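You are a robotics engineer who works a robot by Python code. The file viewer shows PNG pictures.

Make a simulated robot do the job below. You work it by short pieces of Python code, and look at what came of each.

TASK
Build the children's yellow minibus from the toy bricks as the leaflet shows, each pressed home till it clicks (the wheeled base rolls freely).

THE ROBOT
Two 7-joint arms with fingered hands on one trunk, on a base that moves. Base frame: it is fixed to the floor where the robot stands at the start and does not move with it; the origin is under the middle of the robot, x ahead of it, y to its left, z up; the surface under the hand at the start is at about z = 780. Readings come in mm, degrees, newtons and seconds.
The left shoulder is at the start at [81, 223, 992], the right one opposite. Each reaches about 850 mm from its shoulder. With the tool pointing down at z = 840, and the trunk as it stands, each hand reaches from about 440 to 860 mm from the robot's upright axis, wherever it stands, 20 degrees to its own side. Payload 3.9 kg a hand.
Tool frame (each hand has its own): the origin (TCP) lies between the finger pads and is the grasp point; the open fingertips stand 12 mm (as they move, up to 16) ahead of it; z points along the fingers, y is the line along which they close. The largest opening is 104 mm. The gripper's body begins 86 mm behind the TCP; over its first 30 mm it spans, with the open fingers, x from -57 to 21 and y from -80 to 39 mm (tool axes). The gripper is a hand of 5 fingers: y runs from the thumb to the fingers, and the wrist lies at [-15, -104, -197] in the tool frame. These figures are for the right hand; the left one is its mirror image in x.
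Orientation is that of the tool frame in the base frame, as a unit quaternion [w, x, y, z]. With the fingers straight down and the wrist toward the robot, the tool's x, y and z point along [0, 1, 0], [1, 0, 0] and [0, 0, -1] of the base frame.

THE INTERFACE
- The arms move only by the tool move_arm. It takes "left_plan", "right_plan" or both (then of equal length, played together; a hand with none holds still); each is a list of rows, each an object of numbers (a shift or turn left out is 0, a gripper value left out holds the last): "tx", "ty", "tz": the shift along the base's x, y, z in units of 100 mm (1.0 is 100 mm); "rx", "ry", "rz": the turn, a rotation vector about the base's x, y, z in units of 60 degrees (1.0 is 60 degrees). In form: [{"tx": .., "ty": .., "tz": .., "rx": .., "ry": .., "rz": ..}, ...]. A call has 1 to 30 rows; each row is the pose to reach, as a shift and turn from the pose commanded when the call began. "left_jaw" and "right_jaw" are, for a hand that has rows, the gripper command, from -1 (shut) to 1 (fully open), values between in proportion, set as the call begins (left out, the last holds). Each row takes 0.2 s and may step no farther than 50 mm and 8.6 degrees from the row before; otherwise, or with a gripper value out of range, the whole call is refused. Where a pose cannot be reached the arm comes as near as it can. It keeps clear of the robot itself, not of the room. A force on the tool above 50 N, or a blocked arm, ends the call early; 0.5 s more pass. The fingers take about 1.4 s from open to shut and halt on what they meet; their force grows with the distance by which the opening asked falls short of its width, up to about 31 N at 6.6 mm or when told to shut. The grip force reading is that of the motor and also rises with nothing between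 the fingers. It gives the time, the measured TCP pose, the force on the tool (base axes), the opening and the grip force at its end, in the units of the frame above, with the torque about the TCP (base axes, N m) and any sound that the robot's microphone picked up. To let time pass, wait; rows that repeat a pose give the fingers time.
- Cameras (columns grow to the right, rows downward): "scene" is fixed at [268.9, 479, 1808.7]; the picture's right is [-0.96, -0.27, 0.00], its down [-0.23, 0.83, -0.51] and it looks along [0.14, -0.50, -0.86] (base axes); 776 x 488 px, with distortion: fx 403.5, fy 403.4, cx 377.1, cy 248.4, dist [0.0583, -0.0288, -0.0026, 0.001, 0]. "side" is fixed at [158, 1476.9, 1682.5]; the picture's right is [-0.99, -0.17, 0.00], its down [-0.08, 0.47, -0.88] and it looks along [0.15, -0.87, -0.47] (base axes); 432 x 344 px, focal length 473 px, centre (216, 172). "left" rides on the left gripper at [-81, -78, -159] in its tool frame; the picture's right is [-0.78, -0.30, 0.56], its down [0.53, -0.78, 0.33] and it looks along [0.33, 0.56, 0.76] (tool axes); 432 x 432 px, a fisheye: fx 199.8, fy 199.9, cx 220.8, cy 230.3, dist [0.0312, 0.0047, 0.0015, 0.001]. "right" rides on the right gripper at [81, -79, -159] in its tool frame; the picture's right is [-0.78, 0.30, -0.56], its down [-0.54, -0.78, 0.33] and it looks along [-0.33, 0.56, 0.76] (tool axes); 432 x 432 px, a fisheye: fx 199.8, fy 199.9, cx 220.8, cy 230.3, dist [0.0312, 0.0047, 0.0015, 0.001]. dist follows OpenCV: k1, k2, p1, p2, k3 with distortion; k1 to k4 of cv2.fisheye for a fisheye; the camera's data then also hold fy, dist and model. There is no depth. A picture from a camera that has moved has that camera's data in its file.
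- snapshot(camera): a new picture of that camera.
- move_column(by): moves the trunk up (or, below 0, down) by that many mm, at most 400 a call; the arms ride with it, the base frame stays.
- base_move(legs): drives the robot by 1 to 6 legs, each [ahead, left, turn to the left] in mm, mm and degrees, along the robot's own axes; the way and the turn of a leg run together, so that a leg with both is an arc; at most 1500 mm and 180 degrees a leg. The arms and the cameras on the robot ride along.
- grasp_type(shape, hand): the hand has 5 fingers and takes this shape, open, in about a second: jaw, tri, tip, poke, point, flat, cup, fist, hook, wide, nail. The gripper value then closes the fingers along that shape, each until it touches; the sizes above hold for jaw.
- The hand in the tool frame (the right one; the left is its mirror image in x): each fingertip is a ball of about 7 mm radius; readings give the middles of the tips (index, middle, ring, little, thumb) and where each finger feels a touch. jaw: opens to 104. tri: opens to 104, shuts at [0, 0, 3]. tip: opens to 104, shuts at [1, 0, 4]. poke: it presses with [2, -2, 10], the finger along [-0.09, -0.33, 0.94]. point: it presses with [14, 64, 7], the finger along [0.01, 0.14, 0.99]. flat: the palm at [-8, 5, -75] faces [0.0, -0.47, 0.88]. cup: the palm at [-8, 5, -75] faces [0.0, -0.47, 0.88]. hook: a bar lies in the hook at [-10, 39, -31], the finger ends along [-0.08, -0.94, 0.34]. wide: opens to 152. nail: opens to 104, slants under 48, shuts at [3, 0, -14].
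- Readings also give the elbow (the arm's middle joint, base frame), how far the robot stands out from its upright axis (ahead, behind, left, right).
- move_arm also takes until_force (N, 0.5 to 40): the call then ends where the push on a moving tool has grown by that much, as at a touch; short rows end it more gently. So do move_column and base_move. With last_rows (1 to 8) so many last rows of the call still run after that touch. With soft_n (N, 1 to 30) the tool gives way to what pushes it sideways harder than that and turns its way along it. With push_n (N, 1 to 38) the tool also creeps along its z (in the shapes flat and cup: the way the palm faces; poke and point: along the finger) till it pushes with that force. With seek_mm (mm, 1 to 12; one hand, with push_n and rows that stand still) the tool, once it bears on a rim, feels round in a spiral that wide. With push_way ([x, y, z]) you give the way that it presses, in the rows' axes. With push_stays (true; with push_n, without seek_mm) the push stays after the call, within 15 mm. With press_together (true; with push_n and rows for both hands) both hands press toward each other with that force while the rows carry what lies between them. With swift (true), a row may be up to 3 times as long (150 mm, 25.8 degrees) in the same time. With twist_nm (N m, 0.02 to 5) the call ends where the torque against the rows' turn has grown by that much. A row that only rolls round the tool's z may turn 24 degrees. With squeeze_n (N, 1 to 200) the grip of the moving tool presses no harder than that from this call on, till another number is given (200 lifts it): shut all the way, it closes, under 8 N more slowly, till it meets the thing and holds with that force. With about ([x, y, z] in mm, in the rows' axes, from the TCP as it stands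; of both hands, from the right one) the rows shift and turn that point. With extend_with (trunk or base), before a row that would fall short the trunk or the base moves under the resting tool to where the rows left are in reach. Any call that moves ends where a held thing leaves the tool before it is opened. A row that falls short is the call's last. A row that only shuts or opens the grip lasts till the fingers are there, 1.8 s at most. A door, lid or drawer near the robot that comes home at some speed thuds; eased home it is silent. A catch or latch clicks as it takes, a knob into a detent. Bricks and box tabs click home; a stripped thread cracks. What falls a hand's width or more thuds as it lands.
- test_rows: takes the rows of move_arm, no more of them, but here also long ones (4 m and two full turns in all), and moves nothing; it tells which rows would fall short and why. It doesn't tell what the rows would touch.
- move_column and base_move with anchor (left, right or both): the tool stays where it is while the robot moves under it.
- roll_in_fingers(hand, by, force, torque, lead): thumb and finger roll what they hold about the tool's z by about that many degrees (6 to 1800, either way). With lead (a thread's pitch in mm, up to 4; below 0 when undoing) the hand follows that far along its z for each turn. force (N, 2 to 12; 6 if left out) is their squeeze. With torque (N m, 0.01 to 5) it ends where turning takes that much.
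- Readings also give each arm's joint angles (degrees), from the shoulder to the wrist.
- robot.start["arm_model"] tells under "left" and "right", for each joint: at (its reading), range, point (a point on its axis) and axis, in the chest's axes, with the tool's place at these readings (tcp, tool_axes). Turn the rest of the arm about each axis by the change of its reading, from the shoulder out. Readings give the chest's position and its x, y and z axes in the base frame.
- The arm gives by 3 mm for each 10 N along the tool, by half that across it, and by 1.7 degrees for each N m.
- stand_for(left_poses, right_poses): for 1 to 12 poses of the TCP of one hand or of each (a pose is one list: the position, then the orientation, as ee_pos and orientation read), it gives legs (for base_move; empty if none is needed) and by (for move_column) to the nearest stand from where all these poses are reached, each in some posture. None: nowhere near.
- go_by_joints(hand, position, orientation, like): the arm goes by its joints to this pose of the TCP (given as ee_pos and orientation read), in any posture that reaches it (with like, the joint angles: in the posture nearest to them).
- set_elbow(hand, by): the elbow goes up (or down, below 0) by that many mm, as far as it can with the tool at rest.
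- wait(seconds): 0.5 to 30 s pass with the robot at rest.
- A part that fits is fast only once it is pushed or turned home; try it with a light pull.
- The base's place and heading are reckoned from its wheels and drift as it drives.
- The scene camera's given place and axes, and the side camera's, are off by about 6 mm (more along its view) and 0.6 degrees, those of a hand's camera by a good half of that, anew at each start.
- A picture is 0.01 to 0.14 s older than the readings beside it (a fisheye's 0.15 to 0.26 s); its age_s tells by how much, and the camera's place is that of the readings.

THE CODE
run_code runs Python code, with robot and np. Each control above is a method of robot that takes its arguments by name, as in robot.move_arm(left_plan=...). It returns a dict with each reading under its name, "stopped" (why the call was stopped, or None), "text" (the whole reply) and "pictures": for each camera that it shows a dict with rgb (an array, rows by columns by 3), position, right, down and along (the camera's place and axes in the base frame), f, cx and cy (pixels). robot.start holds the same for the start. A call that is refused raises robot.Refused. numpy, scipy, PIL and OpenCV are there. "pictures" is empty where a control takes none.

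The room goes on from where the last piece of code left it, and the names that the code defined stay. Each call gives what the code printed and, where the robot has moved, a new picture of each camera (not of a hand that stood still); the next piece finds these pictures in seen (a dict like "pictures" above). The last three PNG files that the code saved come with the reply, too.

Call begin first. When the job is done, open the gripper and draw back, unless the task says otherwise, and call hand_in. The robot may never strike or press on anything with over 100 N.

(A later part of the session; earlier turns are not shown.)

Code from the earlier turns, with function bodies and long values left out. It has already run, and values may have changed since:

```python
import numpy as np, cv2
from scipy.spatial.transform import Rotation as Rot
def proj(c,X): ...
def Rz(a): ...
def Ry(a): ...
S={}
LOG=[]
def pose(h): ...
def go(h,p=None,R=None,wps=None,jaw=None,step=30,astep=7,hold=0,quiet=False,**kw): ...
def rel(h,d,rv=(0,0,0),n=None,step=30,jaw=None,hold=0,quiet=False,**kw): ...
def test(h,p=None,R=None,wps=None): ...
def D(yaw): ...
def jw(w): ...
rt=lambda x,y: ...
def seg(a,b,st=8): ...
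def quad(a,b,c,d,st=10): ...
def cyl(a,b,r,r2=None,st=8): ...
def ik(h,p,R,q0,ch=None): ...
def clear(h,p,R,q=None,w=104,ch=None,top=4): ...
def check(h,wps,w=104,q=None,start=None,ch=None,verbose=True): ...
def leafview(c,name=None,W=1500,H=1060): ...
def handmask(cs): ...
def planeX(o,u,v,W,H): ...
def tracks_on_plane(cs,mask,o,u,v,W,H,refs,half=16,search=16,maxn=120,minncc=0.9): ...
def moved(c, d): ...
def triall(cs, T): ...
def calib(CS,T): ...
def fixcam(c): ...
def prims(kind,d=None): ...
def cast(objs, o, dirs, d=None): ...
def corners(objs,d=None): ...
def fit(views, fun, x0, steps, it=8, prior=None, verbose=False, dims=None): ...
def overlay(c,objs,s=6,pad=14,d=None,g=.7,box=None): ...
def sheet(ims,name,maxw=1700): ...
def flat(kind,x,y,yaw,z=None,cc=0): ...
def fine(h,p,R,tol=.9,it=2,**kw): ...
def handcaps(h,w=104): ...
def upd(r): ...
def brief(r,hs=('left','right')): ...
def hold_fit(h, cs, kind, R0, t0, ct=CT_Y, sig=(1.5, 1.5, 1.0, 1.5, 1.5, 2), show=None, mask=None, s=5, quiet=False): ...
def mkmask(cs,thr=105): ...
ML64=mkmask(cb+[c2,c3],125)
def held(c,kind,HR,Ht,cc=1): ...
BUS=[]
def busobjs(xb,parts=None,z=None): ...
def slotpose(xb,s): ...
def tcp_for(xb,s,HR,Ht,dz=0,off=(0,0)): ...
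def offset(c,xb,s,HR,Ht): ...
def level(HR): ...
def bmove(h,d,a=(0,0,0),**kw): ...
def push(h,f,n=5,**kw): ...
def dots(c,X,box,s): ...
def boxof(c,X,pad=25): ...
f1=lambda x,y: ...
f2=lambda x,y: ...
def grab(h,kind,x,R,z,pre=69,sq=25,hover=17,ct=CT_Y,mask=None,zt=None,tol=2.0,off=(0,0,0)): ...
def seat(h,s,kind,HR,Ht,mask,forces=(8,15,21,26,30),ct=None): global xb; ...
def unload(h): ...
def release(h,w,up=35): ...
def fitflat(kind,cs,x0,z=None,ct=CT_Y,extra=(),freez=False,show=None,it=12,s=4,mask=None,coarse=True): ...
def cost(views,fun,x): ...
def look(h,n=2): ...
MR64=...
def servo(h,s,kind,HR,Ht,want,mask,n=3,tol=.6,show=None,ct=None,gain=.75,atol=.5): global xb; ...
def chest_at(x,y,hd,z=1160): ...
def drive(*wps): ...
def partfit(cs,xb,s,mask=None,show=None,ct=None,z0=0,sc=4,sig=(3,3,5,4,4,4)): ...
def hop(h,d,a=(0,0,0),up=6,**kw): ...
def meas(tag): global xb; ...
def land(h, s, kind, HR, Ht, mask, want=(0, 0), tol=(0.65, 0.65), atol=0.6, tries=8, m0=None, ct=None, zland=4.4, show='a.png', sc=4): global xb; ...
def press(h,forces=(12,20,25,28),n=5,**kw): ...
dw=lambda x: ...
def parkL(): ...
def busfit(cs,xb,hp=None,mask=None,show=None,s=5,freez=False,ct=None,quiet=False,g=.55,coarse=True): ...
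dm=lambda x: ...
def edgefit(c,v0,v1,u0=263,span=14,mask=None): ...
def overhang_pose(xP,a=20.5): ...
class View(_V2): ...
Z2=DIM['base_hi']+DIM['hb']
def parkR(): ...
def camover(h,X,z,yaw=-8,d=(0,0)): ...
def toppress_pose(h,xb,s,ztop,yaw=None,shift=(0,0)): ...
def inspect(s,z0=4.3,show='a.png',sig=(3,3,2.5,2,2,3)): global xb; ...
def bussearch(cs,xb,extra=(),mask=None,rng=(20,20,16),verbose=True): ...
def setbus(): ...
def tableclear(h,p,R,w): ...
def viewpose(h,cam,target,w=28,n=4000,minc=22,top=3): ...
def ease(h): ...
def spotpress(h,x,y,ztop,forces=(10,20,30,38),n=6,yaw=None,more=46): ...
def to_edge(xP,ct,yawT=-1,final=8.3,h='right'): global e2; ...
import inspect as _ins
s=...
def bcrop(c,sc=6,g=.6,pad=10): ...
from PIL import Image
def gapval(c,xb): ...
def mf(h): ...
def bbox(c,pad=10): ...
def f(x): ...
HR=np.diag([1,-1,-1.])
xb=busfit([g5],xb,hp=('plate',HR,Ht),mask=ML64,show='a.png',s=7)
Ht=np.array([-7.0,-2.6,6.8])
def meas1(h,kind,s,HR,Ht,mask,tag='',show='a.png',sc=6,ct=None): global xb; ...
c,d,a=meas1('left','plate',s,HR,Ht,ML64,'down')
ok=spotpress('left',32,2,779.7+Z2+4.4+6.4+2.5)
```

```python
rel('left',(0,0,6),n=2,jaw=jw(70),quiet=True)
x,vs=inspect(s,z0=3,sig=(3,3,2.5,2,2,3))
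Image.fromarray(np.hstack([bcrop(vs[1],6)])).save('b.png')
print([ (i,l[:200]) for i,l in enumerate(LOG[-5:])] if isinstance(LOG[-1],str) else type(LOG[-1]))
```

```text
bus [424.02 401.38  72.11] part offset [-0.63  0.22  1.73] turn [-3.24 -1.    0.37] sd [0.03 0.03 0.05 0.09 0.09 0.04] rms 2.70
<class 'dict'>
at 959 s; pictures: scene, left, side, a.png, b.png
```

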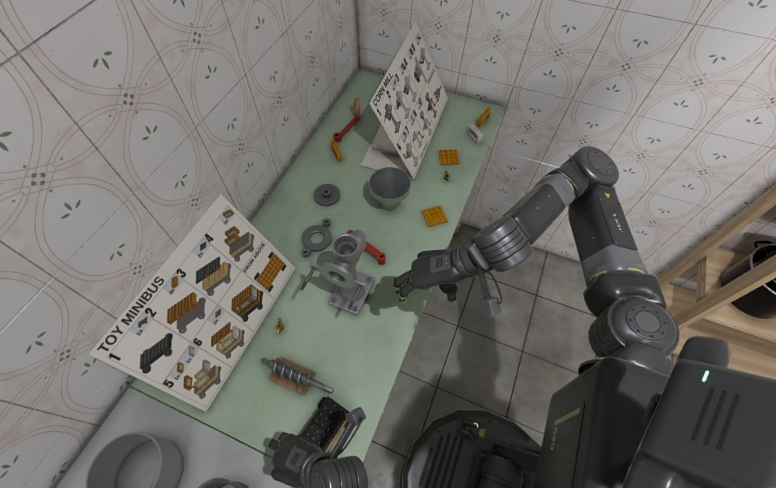

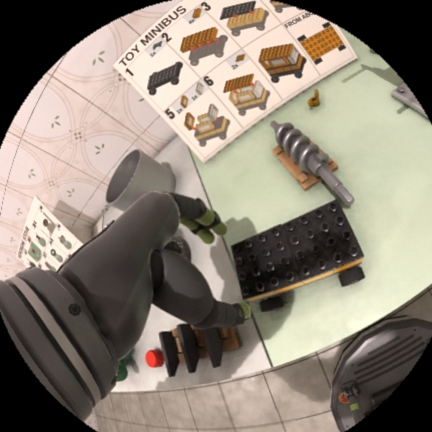

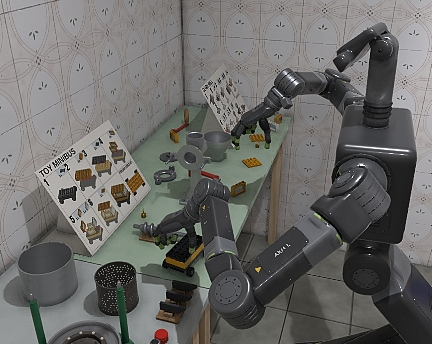

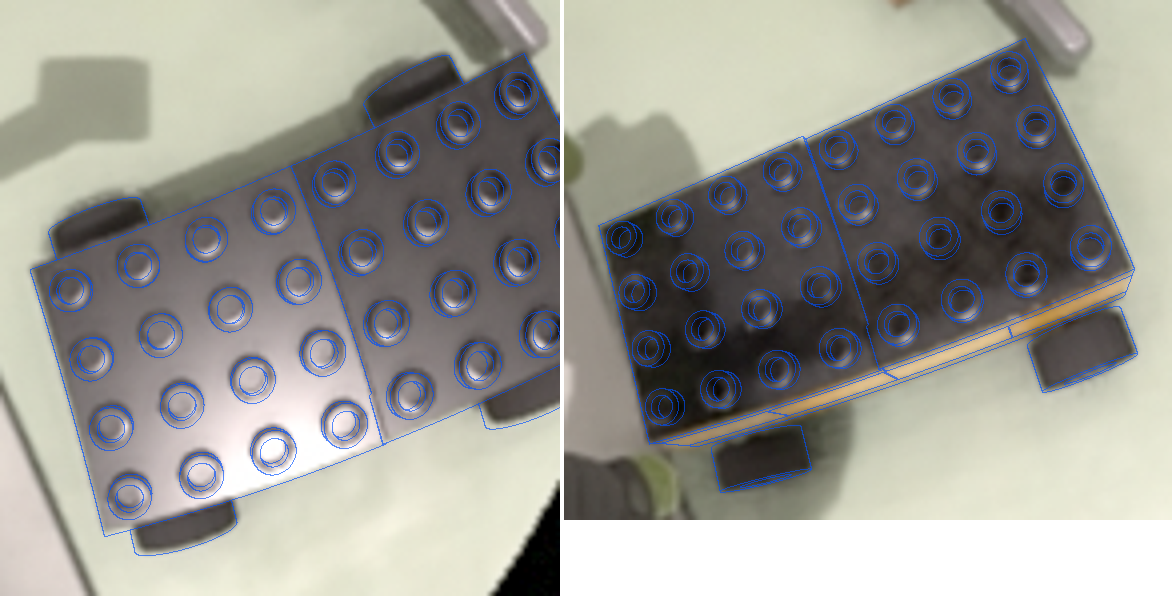

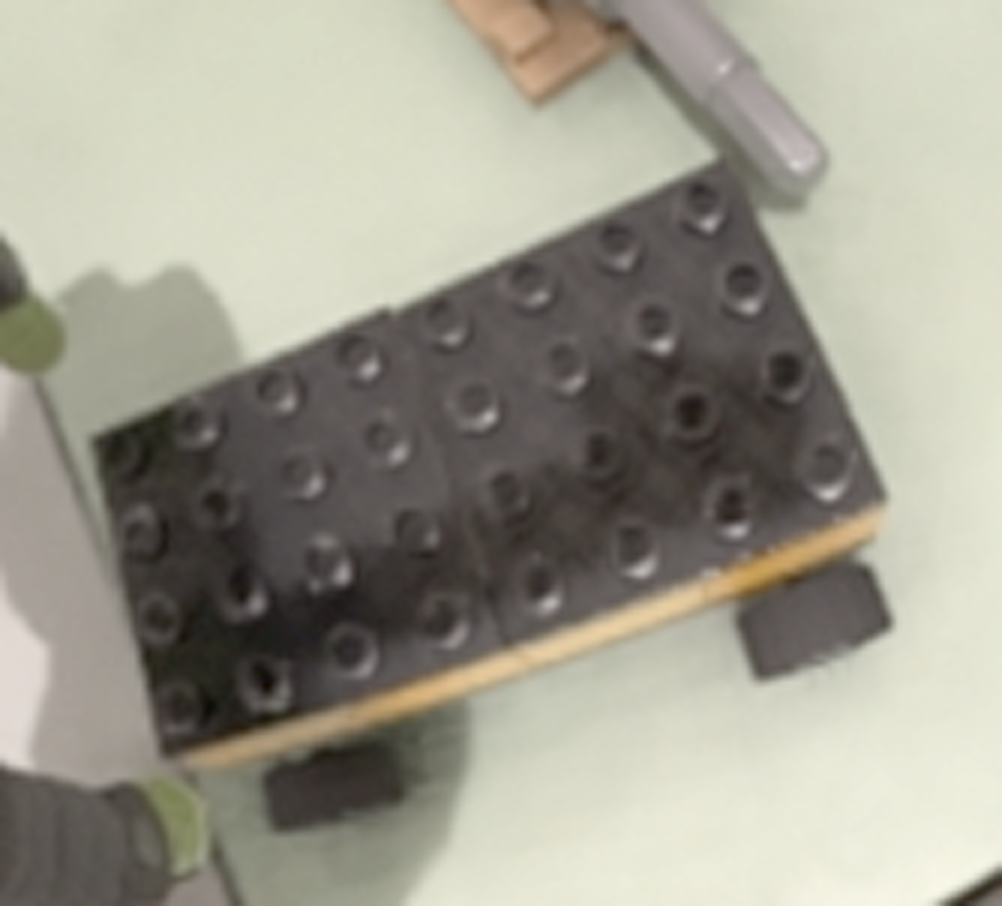

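```python
def cop(h,zc=10):
    F=np.array(S[h+'_force']); T=np.array(S[h+'_ft_torque'])*1000; p,R=pose(h); rz=-zc
    ry=(T[0]+rz*F[1])/F[2]; rx=(rz*F[0]-T[1])/F[2]
    return (Rz(xb[2]).T@np.r_[p[0]+rx-xb[0],p[1]+ry-xb[1],0])[:2]
def push(h,f,n=5,**kw):
    r=rel(h,(0,0,0),n=n,push_n=f,quiet=True,**kw); p,R=pose(h)
    extra=[l for l in r['text'].split('\n') if not l.startswith(('left_','right_','time_s','trunk travel','robot x','stands out','chest ','left joints allow','right joints allow'))]
    print('push',f,p,'F',S[h+'_force'],'cop',cop(h) if S[h+'_force'][2]>5 else None,'w',S[h+'_grip_width'],r.get(h+'_touch'),extra)
    return r
ok=spotpress('left',32,-6,779.7+Z2+2+6.4+3.5,more=40); print('clicked',ok)
ease('left')
```

```text
touch at [ 1.58 -0.81  1.3 ] None
push 10 [441.  431.3 854. ] F [-0.1, -0.2, 10.1] cop [ 25.86 -13.9 ] w 0.0 None []
push 20 [442.4 430.2 853.8] F [1.1, 0.0, 19.2] cop [ 24.8 -11.4] w 0.0 [[-6.0, 0.9, 8.7], None, None, None, None] []
push 30 [444.1 428.8 852.6] F [1.6, -0.9, 27.5] cop [ 26.11 -11.44] w 0.0 [[-6.1, 0.6, 7.5], None, None, None, None] []
push 38 [445.2 428.7 852.2] F [0.5, -0.1, 38.2] cop [ 28.51 -12.52] w 0.0 [[-5.3, -1.0, 7.6], None, None, None, None] ['heard: pop']
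more [445.2 428.8 852.1] [0.69, -0.48, 38.13] [[-6.6, -1.7, 7.6], None, None, None, None] False
clicked False
F [1.09, 0.26, 37.49] z 852.1; F [3.21, -1.2, 29.19] z 852.1; F [2.83, -1.15, 20.14] z 851.3; F [2.52, -0.76, 12.48] z 853.9; F [1.88, -1.0, 6.04] z 853.6; F [0.34, 0.22, 2.04] z 851.9;
at 983 s; pictures: scene, left, side
```

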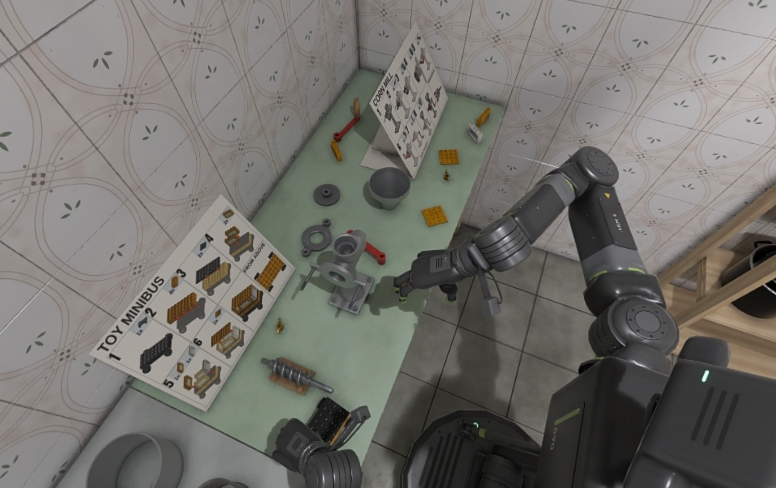

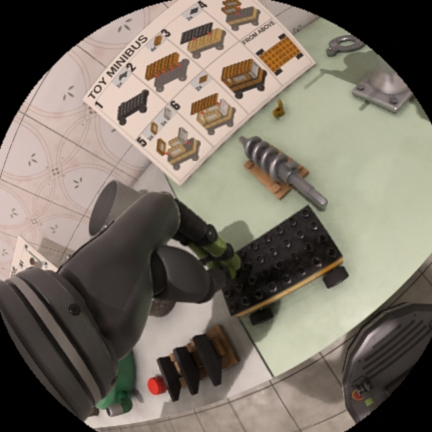

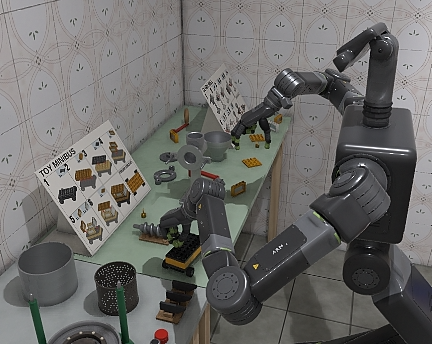

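```python
rel('left',(0,0,6),n=2,jaw=jw(70),quiet=True)
x,vs=inspect(s,z0=2,sig=(3,3,2.5,2,2,3))
Image.fromarray(np.hstack([bcrop(vs[1],6)])).save('b.png')
print(len(LOG),LOG[-1].keys())
for l in LOG:
    t=l.get('text','')
    if 'heard' in t: print(l.get('time_s'),[u for u in t.split('\n') if 'heard' in u], l.get('left_force'), l.get('right_force'))
```

```text
bus [424.67 401.84  72.58] part offset [0.17 0.09 1.62] turn [ 1.86  1.11 -0.57] sd [0.03 0.04 0.08 0.15 0.17 0.06] rms 2.57
769 dict_keys(['stopped', 'text', 'time_s', 'left_ee_pos', 'left_orientation', 'left_force', 'left_mean force', 'left_ft_torque', 'left_grip_width', 'left_gripper_force', 'left_shape', 'left_fingertips', 'left_joint angles', 'left_elbow', 'right_ee_pos', 'right_orientation', 'right_force', 'right_mean force', 'right_ft_torque', 'right_grip_width', 'right_gripper_force', 'right_shape', 'right_fingertips', 'right_joint angles', 'right_elbow', 'trunk travel left (down, up)', 'robot x, y, heading', 'stands out', 'chest position', 'chest axes'])
182.9 ['heard: click'] [-2.0, 0.1, 20.0] [0.5, -0.8, 0.1]
234.1 ['heard: click'] [-2.5, -0.2, 25.8] [0.5, -0.1, 0.5]
291.3 ['heard: click'] [-0.2, 0.3, 0.2] [-0.6, 0.4, 25.9]
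468.7 ['heard: click'] [-0.9, 1.0, 24.1] [0.0, -0.1, -0.1]
716.8 ['heard: click'] [-5.6, 1.9, 29.6] [-0.7, -0.2, 0.0]
969.6 ['heard: pop'] [0.5, -0.1, 38.2] [0.3, -0.7, 0.4]
at 988 s; pictures: scene, left, side, a.png, b.png
```

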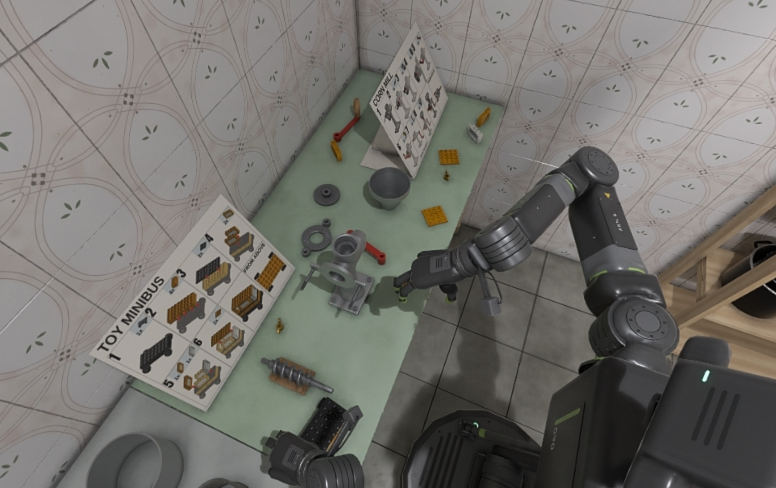

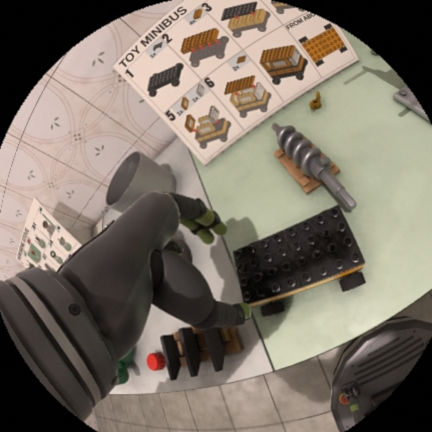

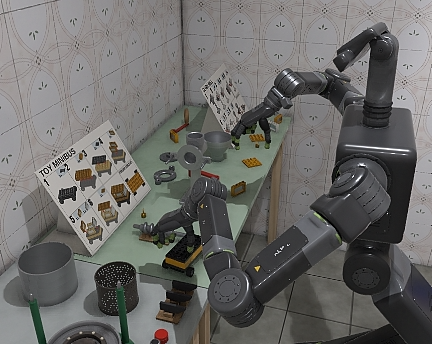

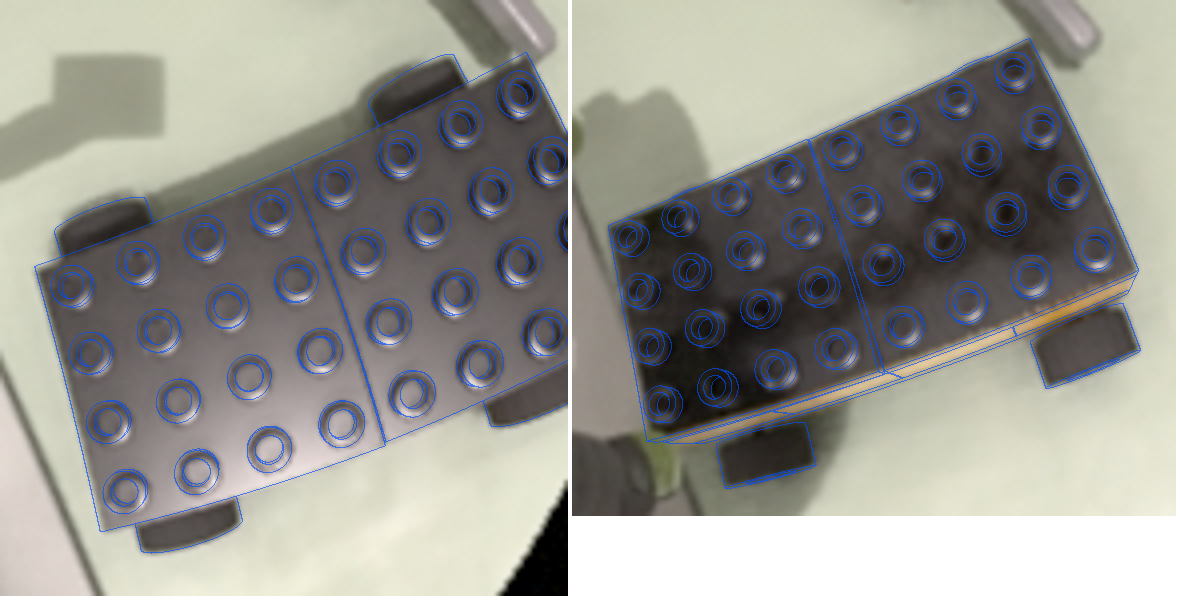

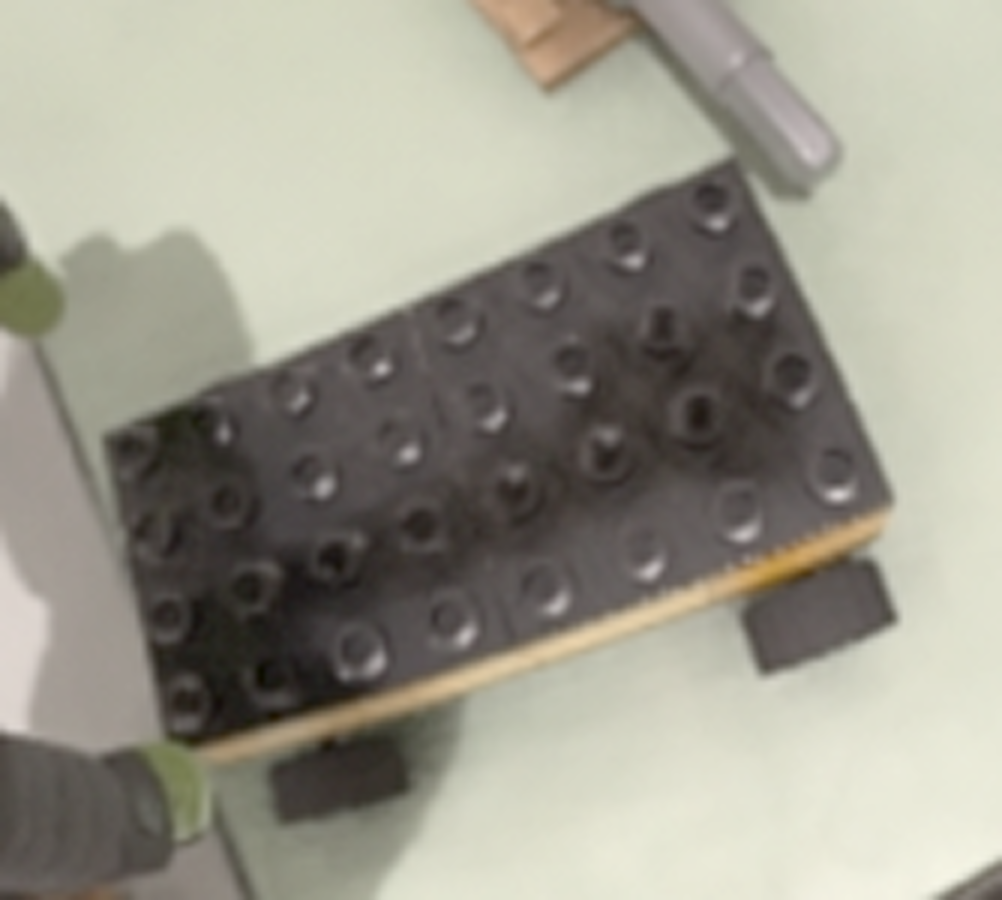

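```python
setbus()
tb=np.array([xb[0],xb[1],779.7]); Rb=Rz(xb[2])
for h in('right','left'):
  for camb in([20,150,62],[0,170,75]):
    print(h,camb); res=viewpose(h,tb+Rb@camb,tb+Rb@[10,32,50],n=6000)
```

```text
right [20, 150, 62]
right [0, 170, 75]
left [20, 150, 62]
left [0, 170, 75]
turn 66 [445.73 489.05 876.66] yaw -51 tilt 62 [316.76 217.15] ('bus', 'thumb2', 22) [ 39.  51. -85. 118. -58. -67.  78.]
at 988 s; pictures: none, as the robot has not moved
```

```python
go('left',np.r_[slotpose(xb,s)[1][:2],905],D(xb[2]-90),step=12,quiet=True)
r=upd(robot.grasp_type(shape='poke',hand='left')); brief(r,['left']); print(S['left_fingertips'],S['left_grip_width'])
c=look('left')
for l in LOG:
    if 690<l.get('time_s',0)<722 and l.get('left_force',[0,0,0])[2]>6: print(l['time_s'],l['left_ee_pos'],l['left_force'],l['left_ft_torque'],l.get('left_touch'))
```

```text
L [429.9 433.7 903.3] yaw -17.7 tilt 0.3 F [-0.9, 0.5, -0.3] T [-0.01, 0.01, 0.01] w 0.0 gf 0.1 q [53, 37, -56, 118, 35, -88, 52] el [244, 756, 1006] 
[[-2.0, 2.7, 2.6], [9.0, -3.3, -45.3], [24.8, -6.5, -48.9], [37.8, -9.2, -54.6], [-13.0, -0.1, -36.4]] 0.0
691.0 [439.3, 358.6, 851.3] [0.9, -0.7, 38.2] [-0.1, 0.04, 0.03] [[-4.0, -0.7, 8.3], None, None, None, None]
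691.6 [439.2, 358.6, 851.3] [1.5, -0.4, 38.3] [-0.09, 0.02, 0.0] [[-4.3, -0.6, 7.8], None, None, None, None]
692.8 [438.4, 360.2, 852.2] [4.1, -1.6, 28.9] [-0.1, -0.03, 0.02] [[-4.2, 0.4, 7.5], None, None, None, None]
693.4 [438.4, 360.5, 852.2] [3.2, -1.4, 28.3] [-0.08, -0.03, -0.03] [[-4.3, 0.5, 8.2], None, None, None, None]
694.6 [436.8, 363.2, 852.3] [2.4, -0.2, 19.0] [-0.11, -0.03, 0.0] [[-3.8, 0.4, 8.1], None, None, None, None]
695.2 [436.8, 363.3, 852.3] [1.7, -0.3, 18.0] [-0.07, 0.0, 0.01] [[-4.1, 0.8, 7.3], None, None, None, None]
696.2 [436.1, 361.8, 853.3] [2.1, -0.7, 13.0] [-0.05, -0.02, 0.0] [[-4.9, 1.4, 8.2], None, None, None, None]
696.8 [436.0, 361.8, 853.4] [1.7, -0.5, 12.6] [-0.07, -0.02, 0.0] [[-5.5, 1.6, 7.8], None, None, None, None]
698.0 [435.6, 363.5, 853.0] [1.5, -0.7, 7.0] [-0.05, -0.05, 0.01] [[-4.9, 1.4, 6.1], None, None, None, None]
698.5 [435.6, 363.5, 853.0] [1.8, -0.5, 7.1] [-0.03, -0.02, 0.02] [[-4.7, 1.8, 7.2], None, None, None, None]
714.0 [412.8, 374.1, 853.0] [-1.0, -0.7, 8.9] [0.03, 0.02, 0.02] [None, None, None, None, [0.5, -3.3, 6.1]]
715.4 [411.6, 372.7, 853.5] [-2.2, 1.0, 20.2] [0.05, 0.13, 0.0] [None, None, None, None, [0.4, -4.3, 7.6]]
716.8 [412.2, 373.8, 852.1] [-5.6, 1.9, 29.6] [0.08, 0.24, -0.02] [None, None, None, None, [0.3, -4.7, 8.2]]
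717.3 [412.2, 373.8, 852.1] [-7.1, 2.6, 30.6] [0.07, 0.24, 0.0] [None, None, None, None, [0.0, -4.3, 8.4]]
718.5 [412.1, 374.1, 852.1] [-1.0, 0.5, 18.5] [0.04, 0.09, -0.02] [None, None, None, None, [0.4, -5.0, 7.0]]
719.1 [412.2, 374.1, 852.2] [-2.3, 0.6, 17.9] [0.08, 0.1, 0.0] [None, None, None, None, [-0.4, -4.1, 6.3]]
720.4 [413.1, 373.9, 852.4] [-1.5, 0.3, 9.7] [0.04, 0.1, 0.04] [None, None, None, None, [0.3, -3.4, 5.1]]
721.0 [413.2, 373.6, 852.4] [-2.7, 0.3, 10.2] [0.05, 0.05, -0.01] [None, None, None, None, [-0.3, -3.5, 6.3]]
at 991 s; pictures: scene, left, side
```

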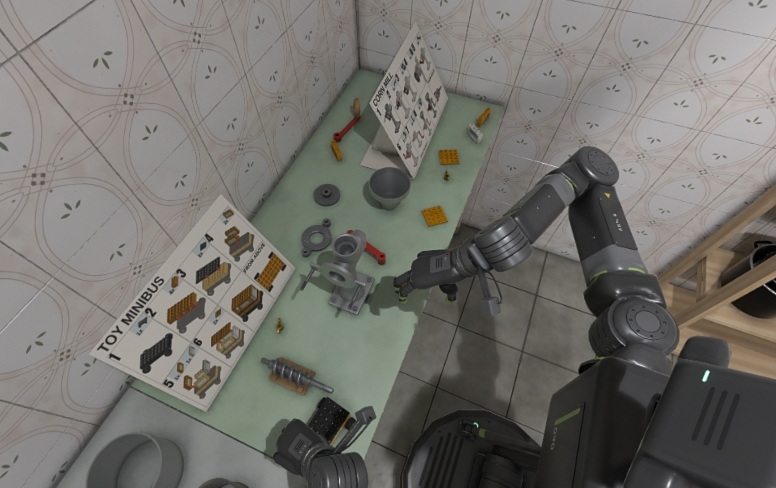

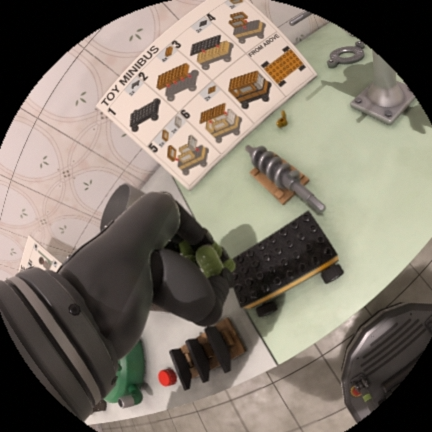

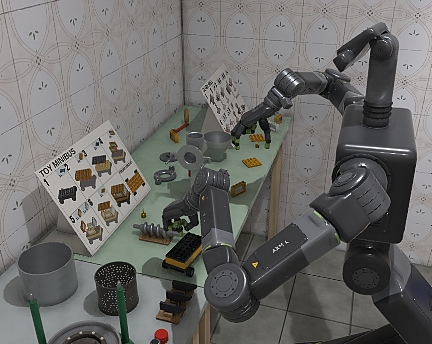

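```python
def pokeR(h,yaw,frac=1.0):
    m=1 if h=='left' else -1; a=np.array([.09*m,-.33,.94]); a/=np.linalg.norm(a)
    ax=np.cross(a,[0,0,1.]); Q=Rot.from_rotvec(ax/np.linalg.norm(ax)*np.arccos(a[2])*frac).as_matrix()
    return D(yaw)@Q
def pokepress(h,x,y,zball,forces=(10,20,30,38),n=6,yaw=None,frac=1.0,dry=False,more=0):
    R=pokeR(h,xb[2]-90 if yaw is None else yaw,frac); m=1 if h=='left' else -1
    p=np.r_[xb[:2],zball]+Rz(xb[2])@[x,y,0]-R@np.array([-2*m,2.7,2.6])
    cur=pose(h)[0]; top=np.r_[p[:2],max(p[2]+14,min(cur[2],p[2]+40))]
    if dry: check(h,[(top,R),(p,R)],w=0); print(test(h,wps=[(top,R),(p,R)])); return
    go(h,top,R,step=15,astep=6,quiet=True)
    go(h,p+[0,0,10],R,step=5,quiet=True,until_force=3); fine(h,p+[0,0,7],R,step=4,it=2,tol=.8,until_force=3)
    r=rel(h,(0,0,0),n=8,push_n=3,push_way=[0,0,-1],quiet=True); print('touch at',Rz(xb[2]).T@(pose(h)[0]-p),r.get(h+'_touch'))
    ok=press(h,forces,n=n,push_way=[0,0,-1]); print('end at',Rz(xb[2]).T@(pose(h)[0]-p),S[h+'_fingertips'][0])
    return ok
pokepress('left',32,0,779.7+Z2+6.4+7,dry=True)
ok=pokepress('left',32,0,779.7+Z2+6.4+7,forces=(10,20,30)); print(ok)
```

```text
to [432.09 435.55 884.87] err 0 q [39, 43, -56, 125, 11, -68, 61] el [187, 795, 974] [('bus', ('thumb', 24)), ('other', ('lit', 91)), ('auger', ('idx', 121))]
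to [432.09 435.55 844.87] err 0 q [35, 43, -58, 121, 5, -63, 63] el [173, 794, 961] [('bus', ('thumb', -9)), ('other', ('lit', 62)), ('auger', ('idx', 104))]
every row is in reach
left fingertips at the last pose, as now bent (base frame): [[434.0, 433.0, 843.0], [419.0, 455.0, 887.0], [420.0, 473.0, 892.0], [420.0, 486.0, 897.0], [417.0, 438.0, 883.0]]
touch at [-0.06  1.02  1.83] [[-0.8, -2.2, 6.6], None, None, None, None]
push 10 [431.5 435.9 846.3] F [0.0, -0.1, 10.1] cop [34.69 -0.  ] w 0.0 [[-0.2, 0.7, 8.2], None, None, None, None] []
push 20 [431.9 435.4 847.6] F [0.5, 0.4, 20.1] cop [33.2   0.39] w 0.0 [[0.4, 1.7, 8.7], None, None, None, None] []
push 30 [431.9 434.3 844.3] F [-0.1, 0.5, 30.1] cop [33.86 -2.49] w 0.0 [[0.9, 1.3, 7.5], None, None, None, None] []
end at [-1.25 -0.2  -0.57] [-1.6, -1.1, 2.9]
False
at 1001 s; pictures: scene, left, side
```

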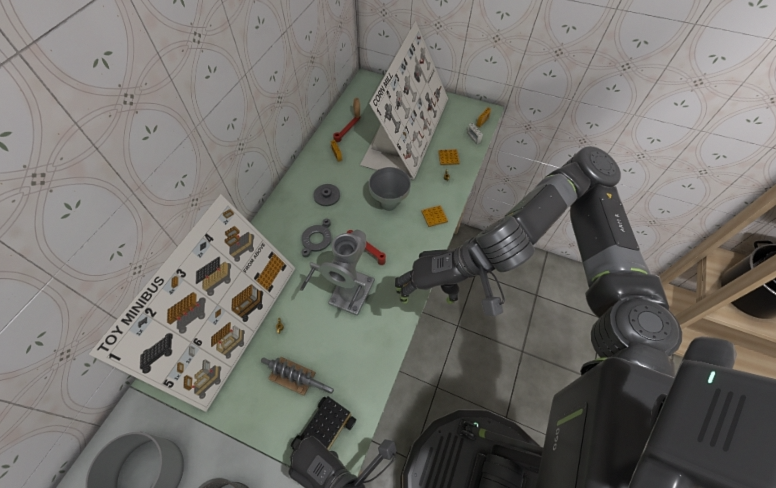

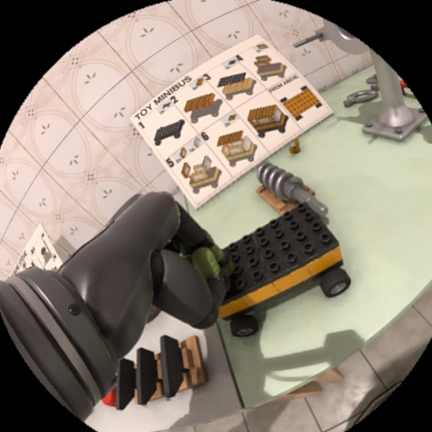

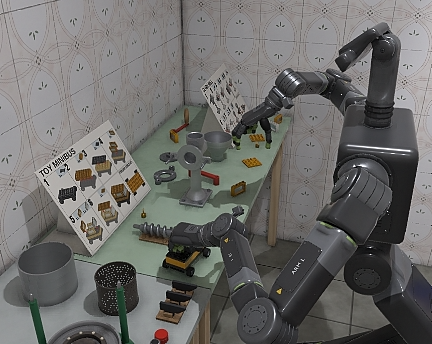

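```python
c=look('left'); Image.fromarray(bcrop(c,7,g=.55)).save('a.png')
ok=press('left',(35,38),n=6,push_way=[0,0,-1]); print(ok)
c=look('left'); Image.fromarray(bcrop(c,7,g=.55)).save('b.png')
```

```text
push 35 [431.4 434.3 843.9] F [-4.7, 1.8, 34.1] cop [33.01 -1.72] w 0.0 [[0.9, 2.1, 8.1], None, None, None, None] []
push 38 [430.3 432.6 844.1] F [-8.0, 2.5, 37.6] cop [30.32 -5.18] w 0.0 [[-0.2, 4.9, 8.5], None, None, None, None] ['heard: click']
True
at 1005 s; pictures: scene, side, a.png, b.png
```

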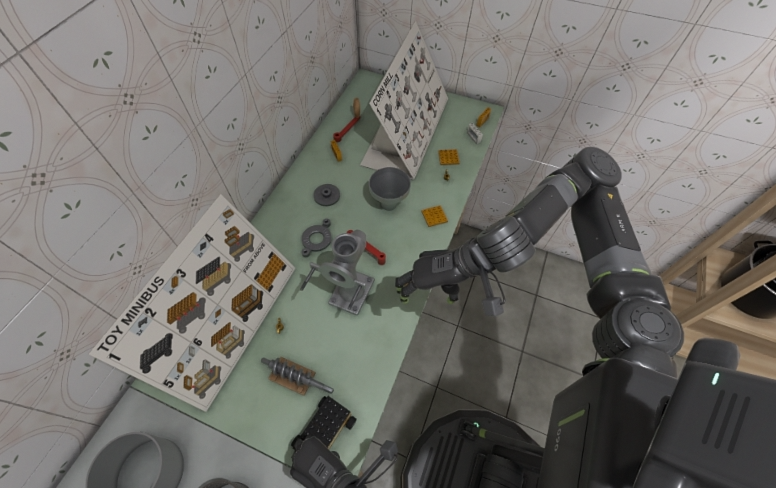

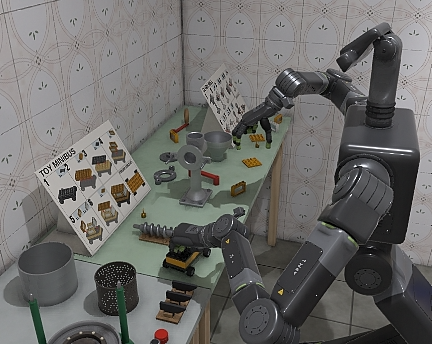

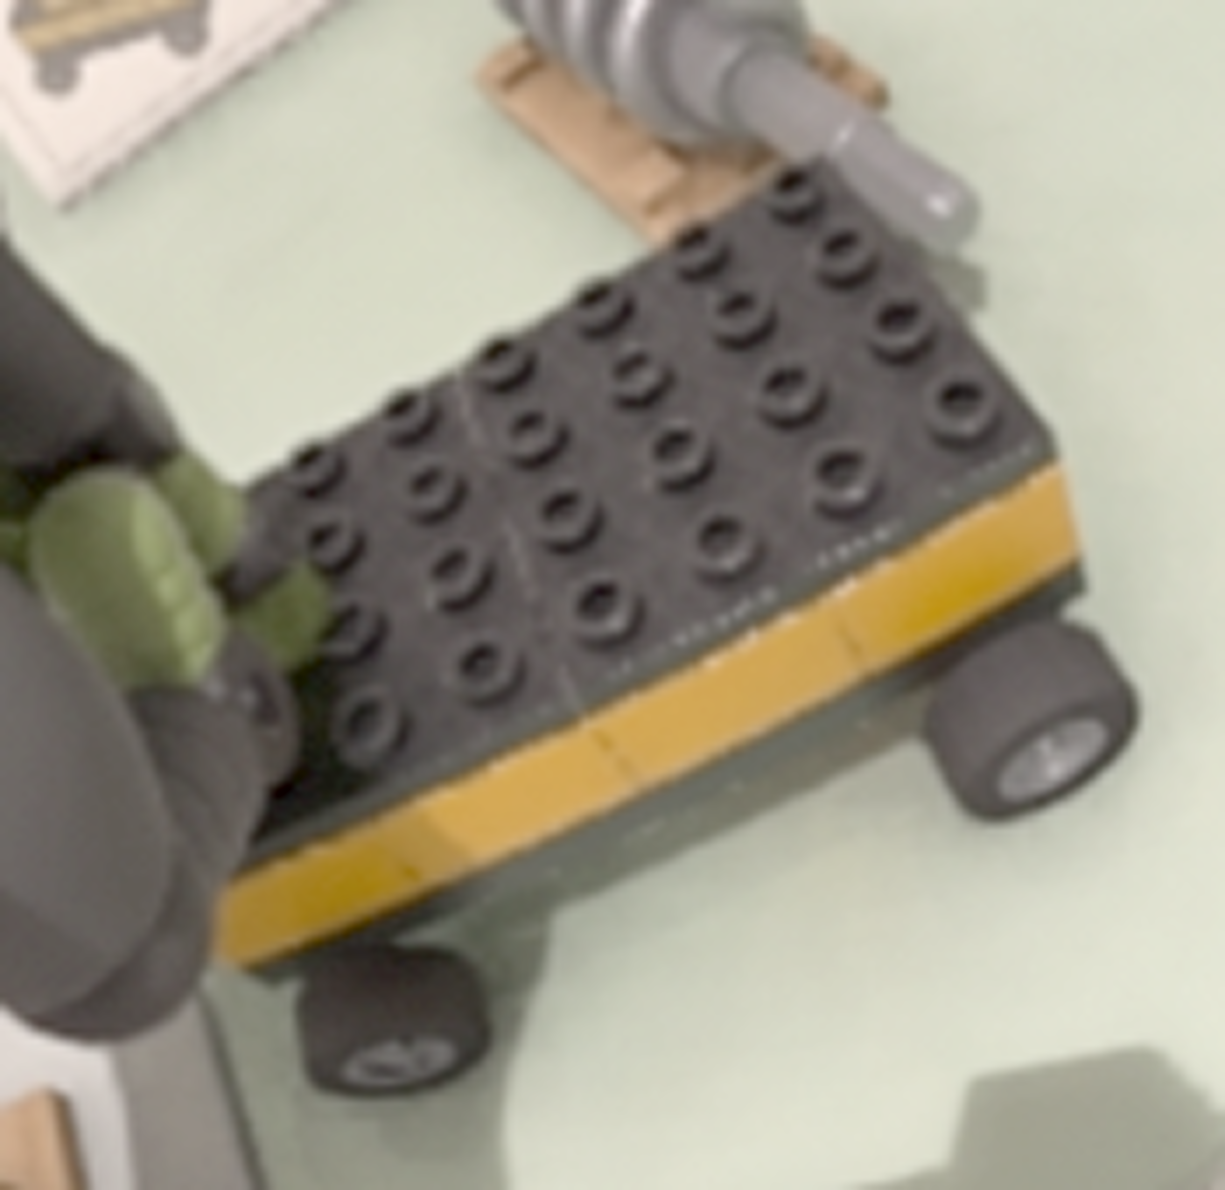

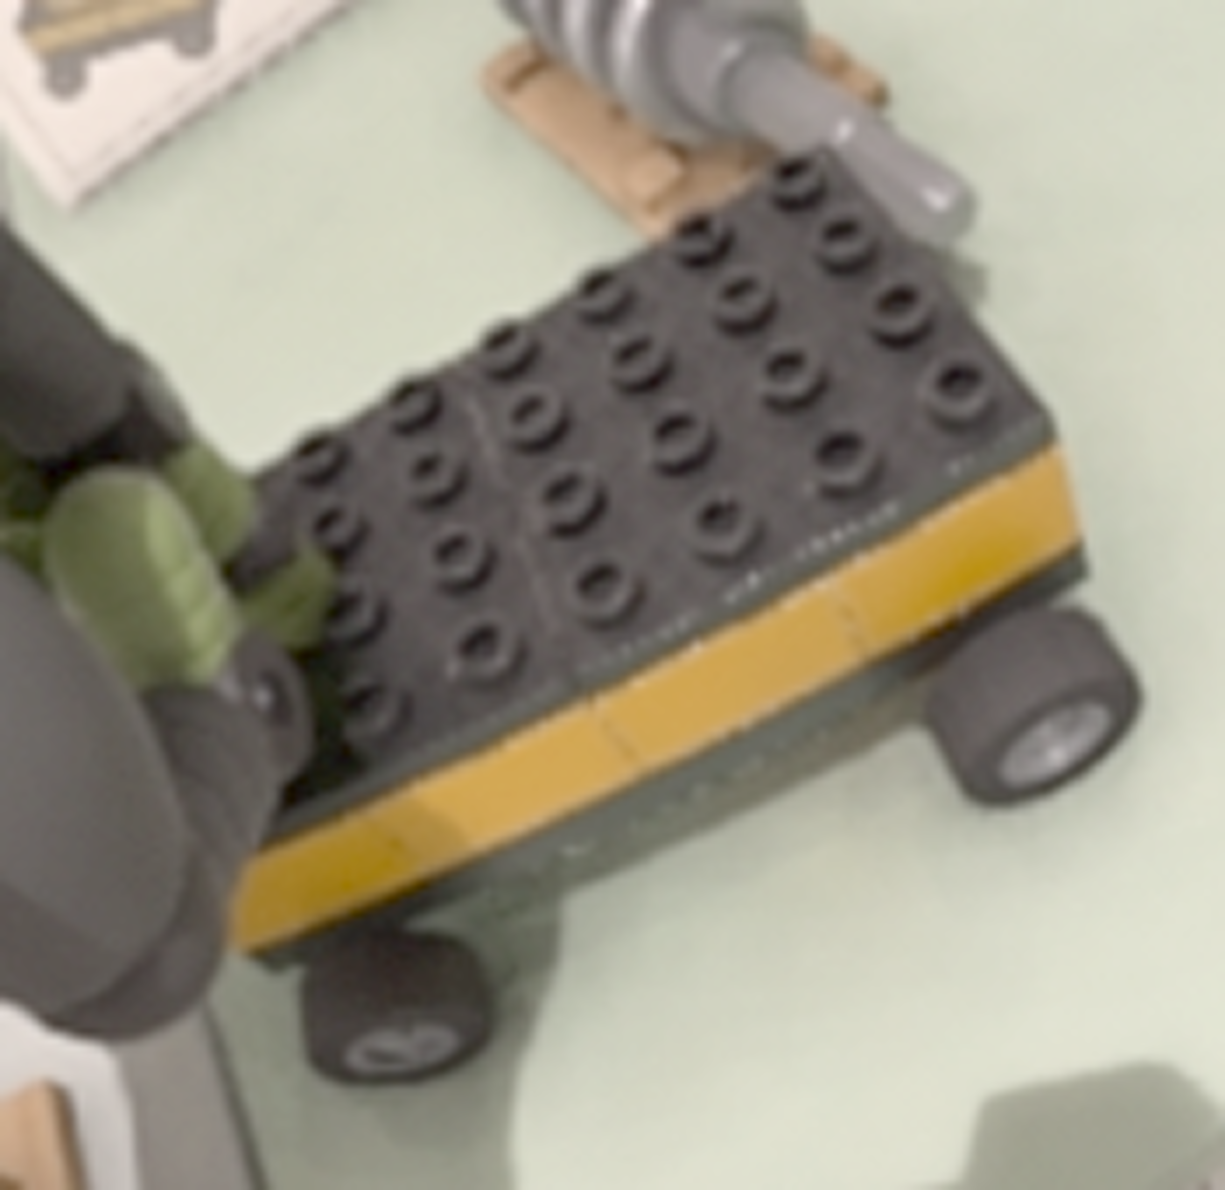

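```python
ease('left')
BUS.append(s); setbus()
c=look('left'); xb=busfit([c],xb,mask=cv2.dilate(ML64,np.ones((25,25),np.uint8)),show='a.png',s=5)
ok=pokepress('left',-32,0,779.7+Z2+6.4+7,forces=(15,30,38)); print(ok)
ease('left')
```

```text
F [-8.45, 2.74, 38.1] z 844.0; F [-7.48, 2.52, 29.09] z 844.3; F [-5.11, 2.01, 19.67] z 842.8; F [-1.04, 0.21, 10.2] z 844.9; F [0.73, -0.08, 4.53] z 844.0; F [1.1, 0.24, 3.02] z 844.8; 
bus [425.52 402.44  72.26] sd [0.03 0.03 0.04] rms 2.01
touch at [-0.01 -0.51  1.93] [[-1.6, -2.8, 5.7], None, None, None, None]
push 15 [413.4 375.4 845.8] F [0.1, -0.1, 15.7] cop [-32.29  -2.22] w 0.0 [[-0.8, 0.4, 8.1], None, None, None, None] []
push 30 [413.4 374.4 845.2] F [-2.0, -0.4, 29.6] cop [-31.38  -0.15] w 0.0 [[-0.5, -0.1, 8.1], None, None, None, None] []
push 38 [412.3 372.4 844.9] F [-6.4, 1.9, 37.7] cop [-33.11  -5.46] w 0.0 [[1.2, 5.8, 9.2], None, None, None, None] []
end at [-2.82  0.06  0.03] [-2.0, 2.2, 3.8]
False
F [-7.85, 2.43, 37.2] z 844.7; F [-6.33, 2.0, 27.04] z 845.0; F [-3.92, 1.32, 17.09] z 845.6; F [-2.58, 0.92, 10.55] z 845.5; F [-2.1, 0.8, 6.11] z 844.8; F [-1.91, 0.73, 1.13] z 844.6;
at 1043 s; pictures: scene, right, left, side, a.png
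```

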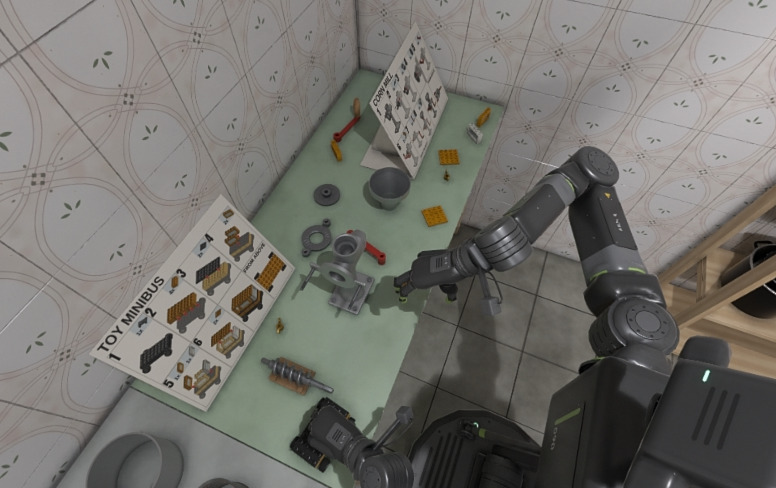

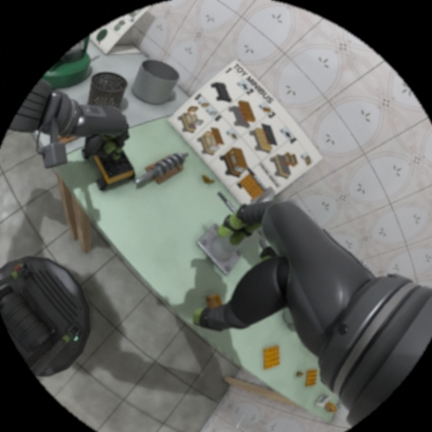

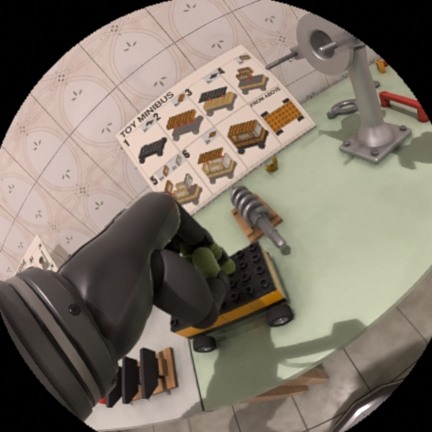

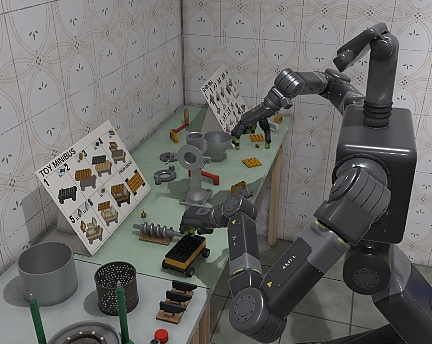

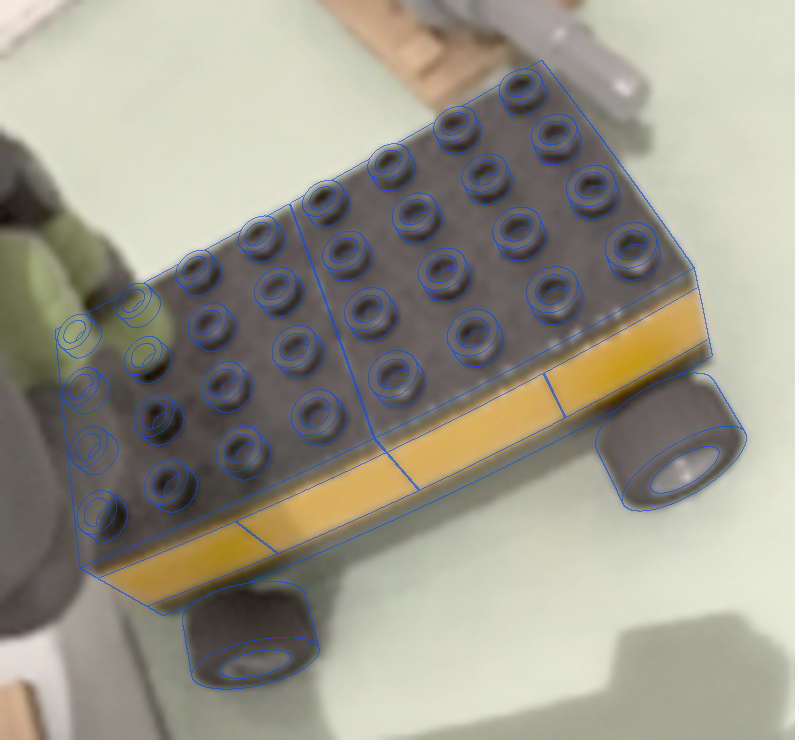

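```python
rel('left',(0,0,50),step=15,quiet=True)
go('left',(400,520,960),D(-20),step=25,quiet=True)
r=upd(robot.grasp_type(shape='tri',hand='left'))
go('left',(300,700,1050),D(-30),step=35,jaw=jw(60),quiet=True)
xW=np.array([327,-23,52.]); R=D(xW[2]-90)
wps=[((300,40,950),D(-15)),((327,-23,880),R),((327,-23,810),R)]
check('right',wps,w=50); print(test('right',wps=wps))
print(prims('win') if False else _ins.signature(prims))
```

```text
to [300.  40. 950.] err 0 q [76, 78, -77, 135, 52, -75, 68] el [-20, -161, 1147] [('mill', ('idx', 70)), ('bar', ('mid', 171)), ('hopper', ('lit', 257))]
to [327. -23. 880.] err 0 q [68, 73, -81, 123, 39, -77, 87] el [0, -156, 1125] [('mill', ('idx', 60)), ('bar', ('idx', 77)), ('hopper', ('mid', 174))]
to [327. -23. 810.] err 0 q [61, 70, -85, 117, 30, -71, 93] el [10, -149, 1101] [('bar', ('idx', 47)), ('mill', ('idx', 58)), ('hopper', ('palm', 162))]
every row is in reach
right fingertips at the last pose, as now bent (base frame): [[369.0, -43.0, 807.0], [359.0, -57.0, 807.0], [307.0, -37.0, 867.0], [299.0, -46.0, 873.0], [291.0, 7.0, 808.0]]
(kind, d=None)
at 1050 s; pictures: scene, left, side
```

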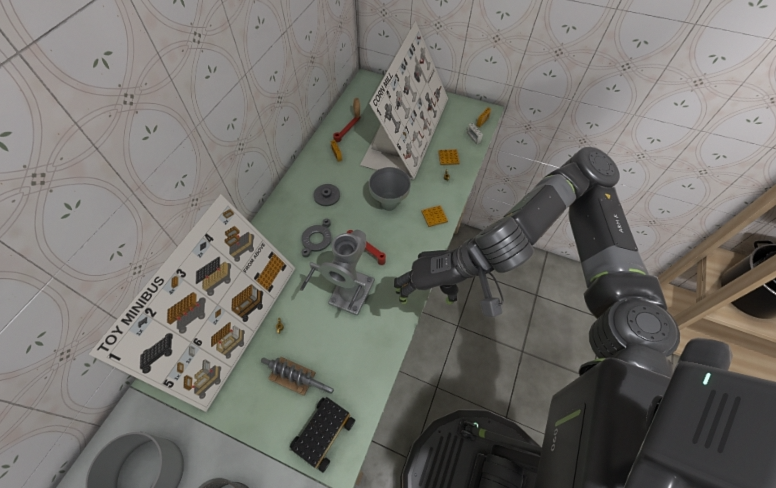

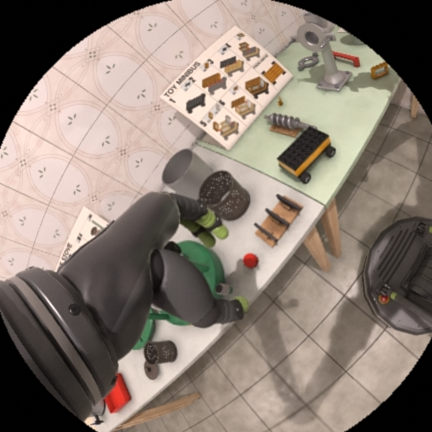

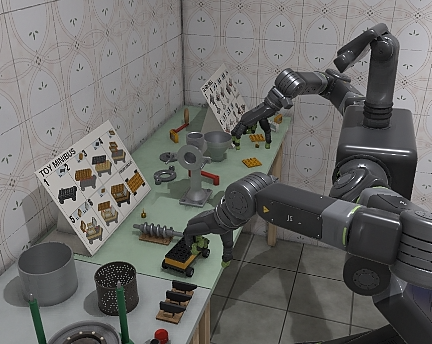

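```python
go('right',wps=[((295,30,950),D(-15)),((305,-65,885),R)],step=22,jaw=jw(50),quiet=True)
w1=look('right')
go('right',np.r_[xW[:2],862]-25*R[:,0],R,step=12,quiet=True)
w2=look('right')
xW=fitflat('win',[w1,w2],xW,mask=MR64,show='a.png',s=9)
ims=[]
for c in(w1,w2):
    uv=proj(c,np.r_[xW[:2],800]).astype(int); ims.append(cv2.resize(c['rgb'][uv[1]-40:uv[1]+40,uv[0]-45:uv[0]+45],None,fx=9,fy=9,interpolation=cv2.INTER_CUBIC))
sheet(ims,'b.png')
```

```text
win [325.73 -19.86  52.81] sd [0.06 0.08 0.15] rms 1.70
at 1056 s; pictures: scene, right, side, a.png, b.png
```

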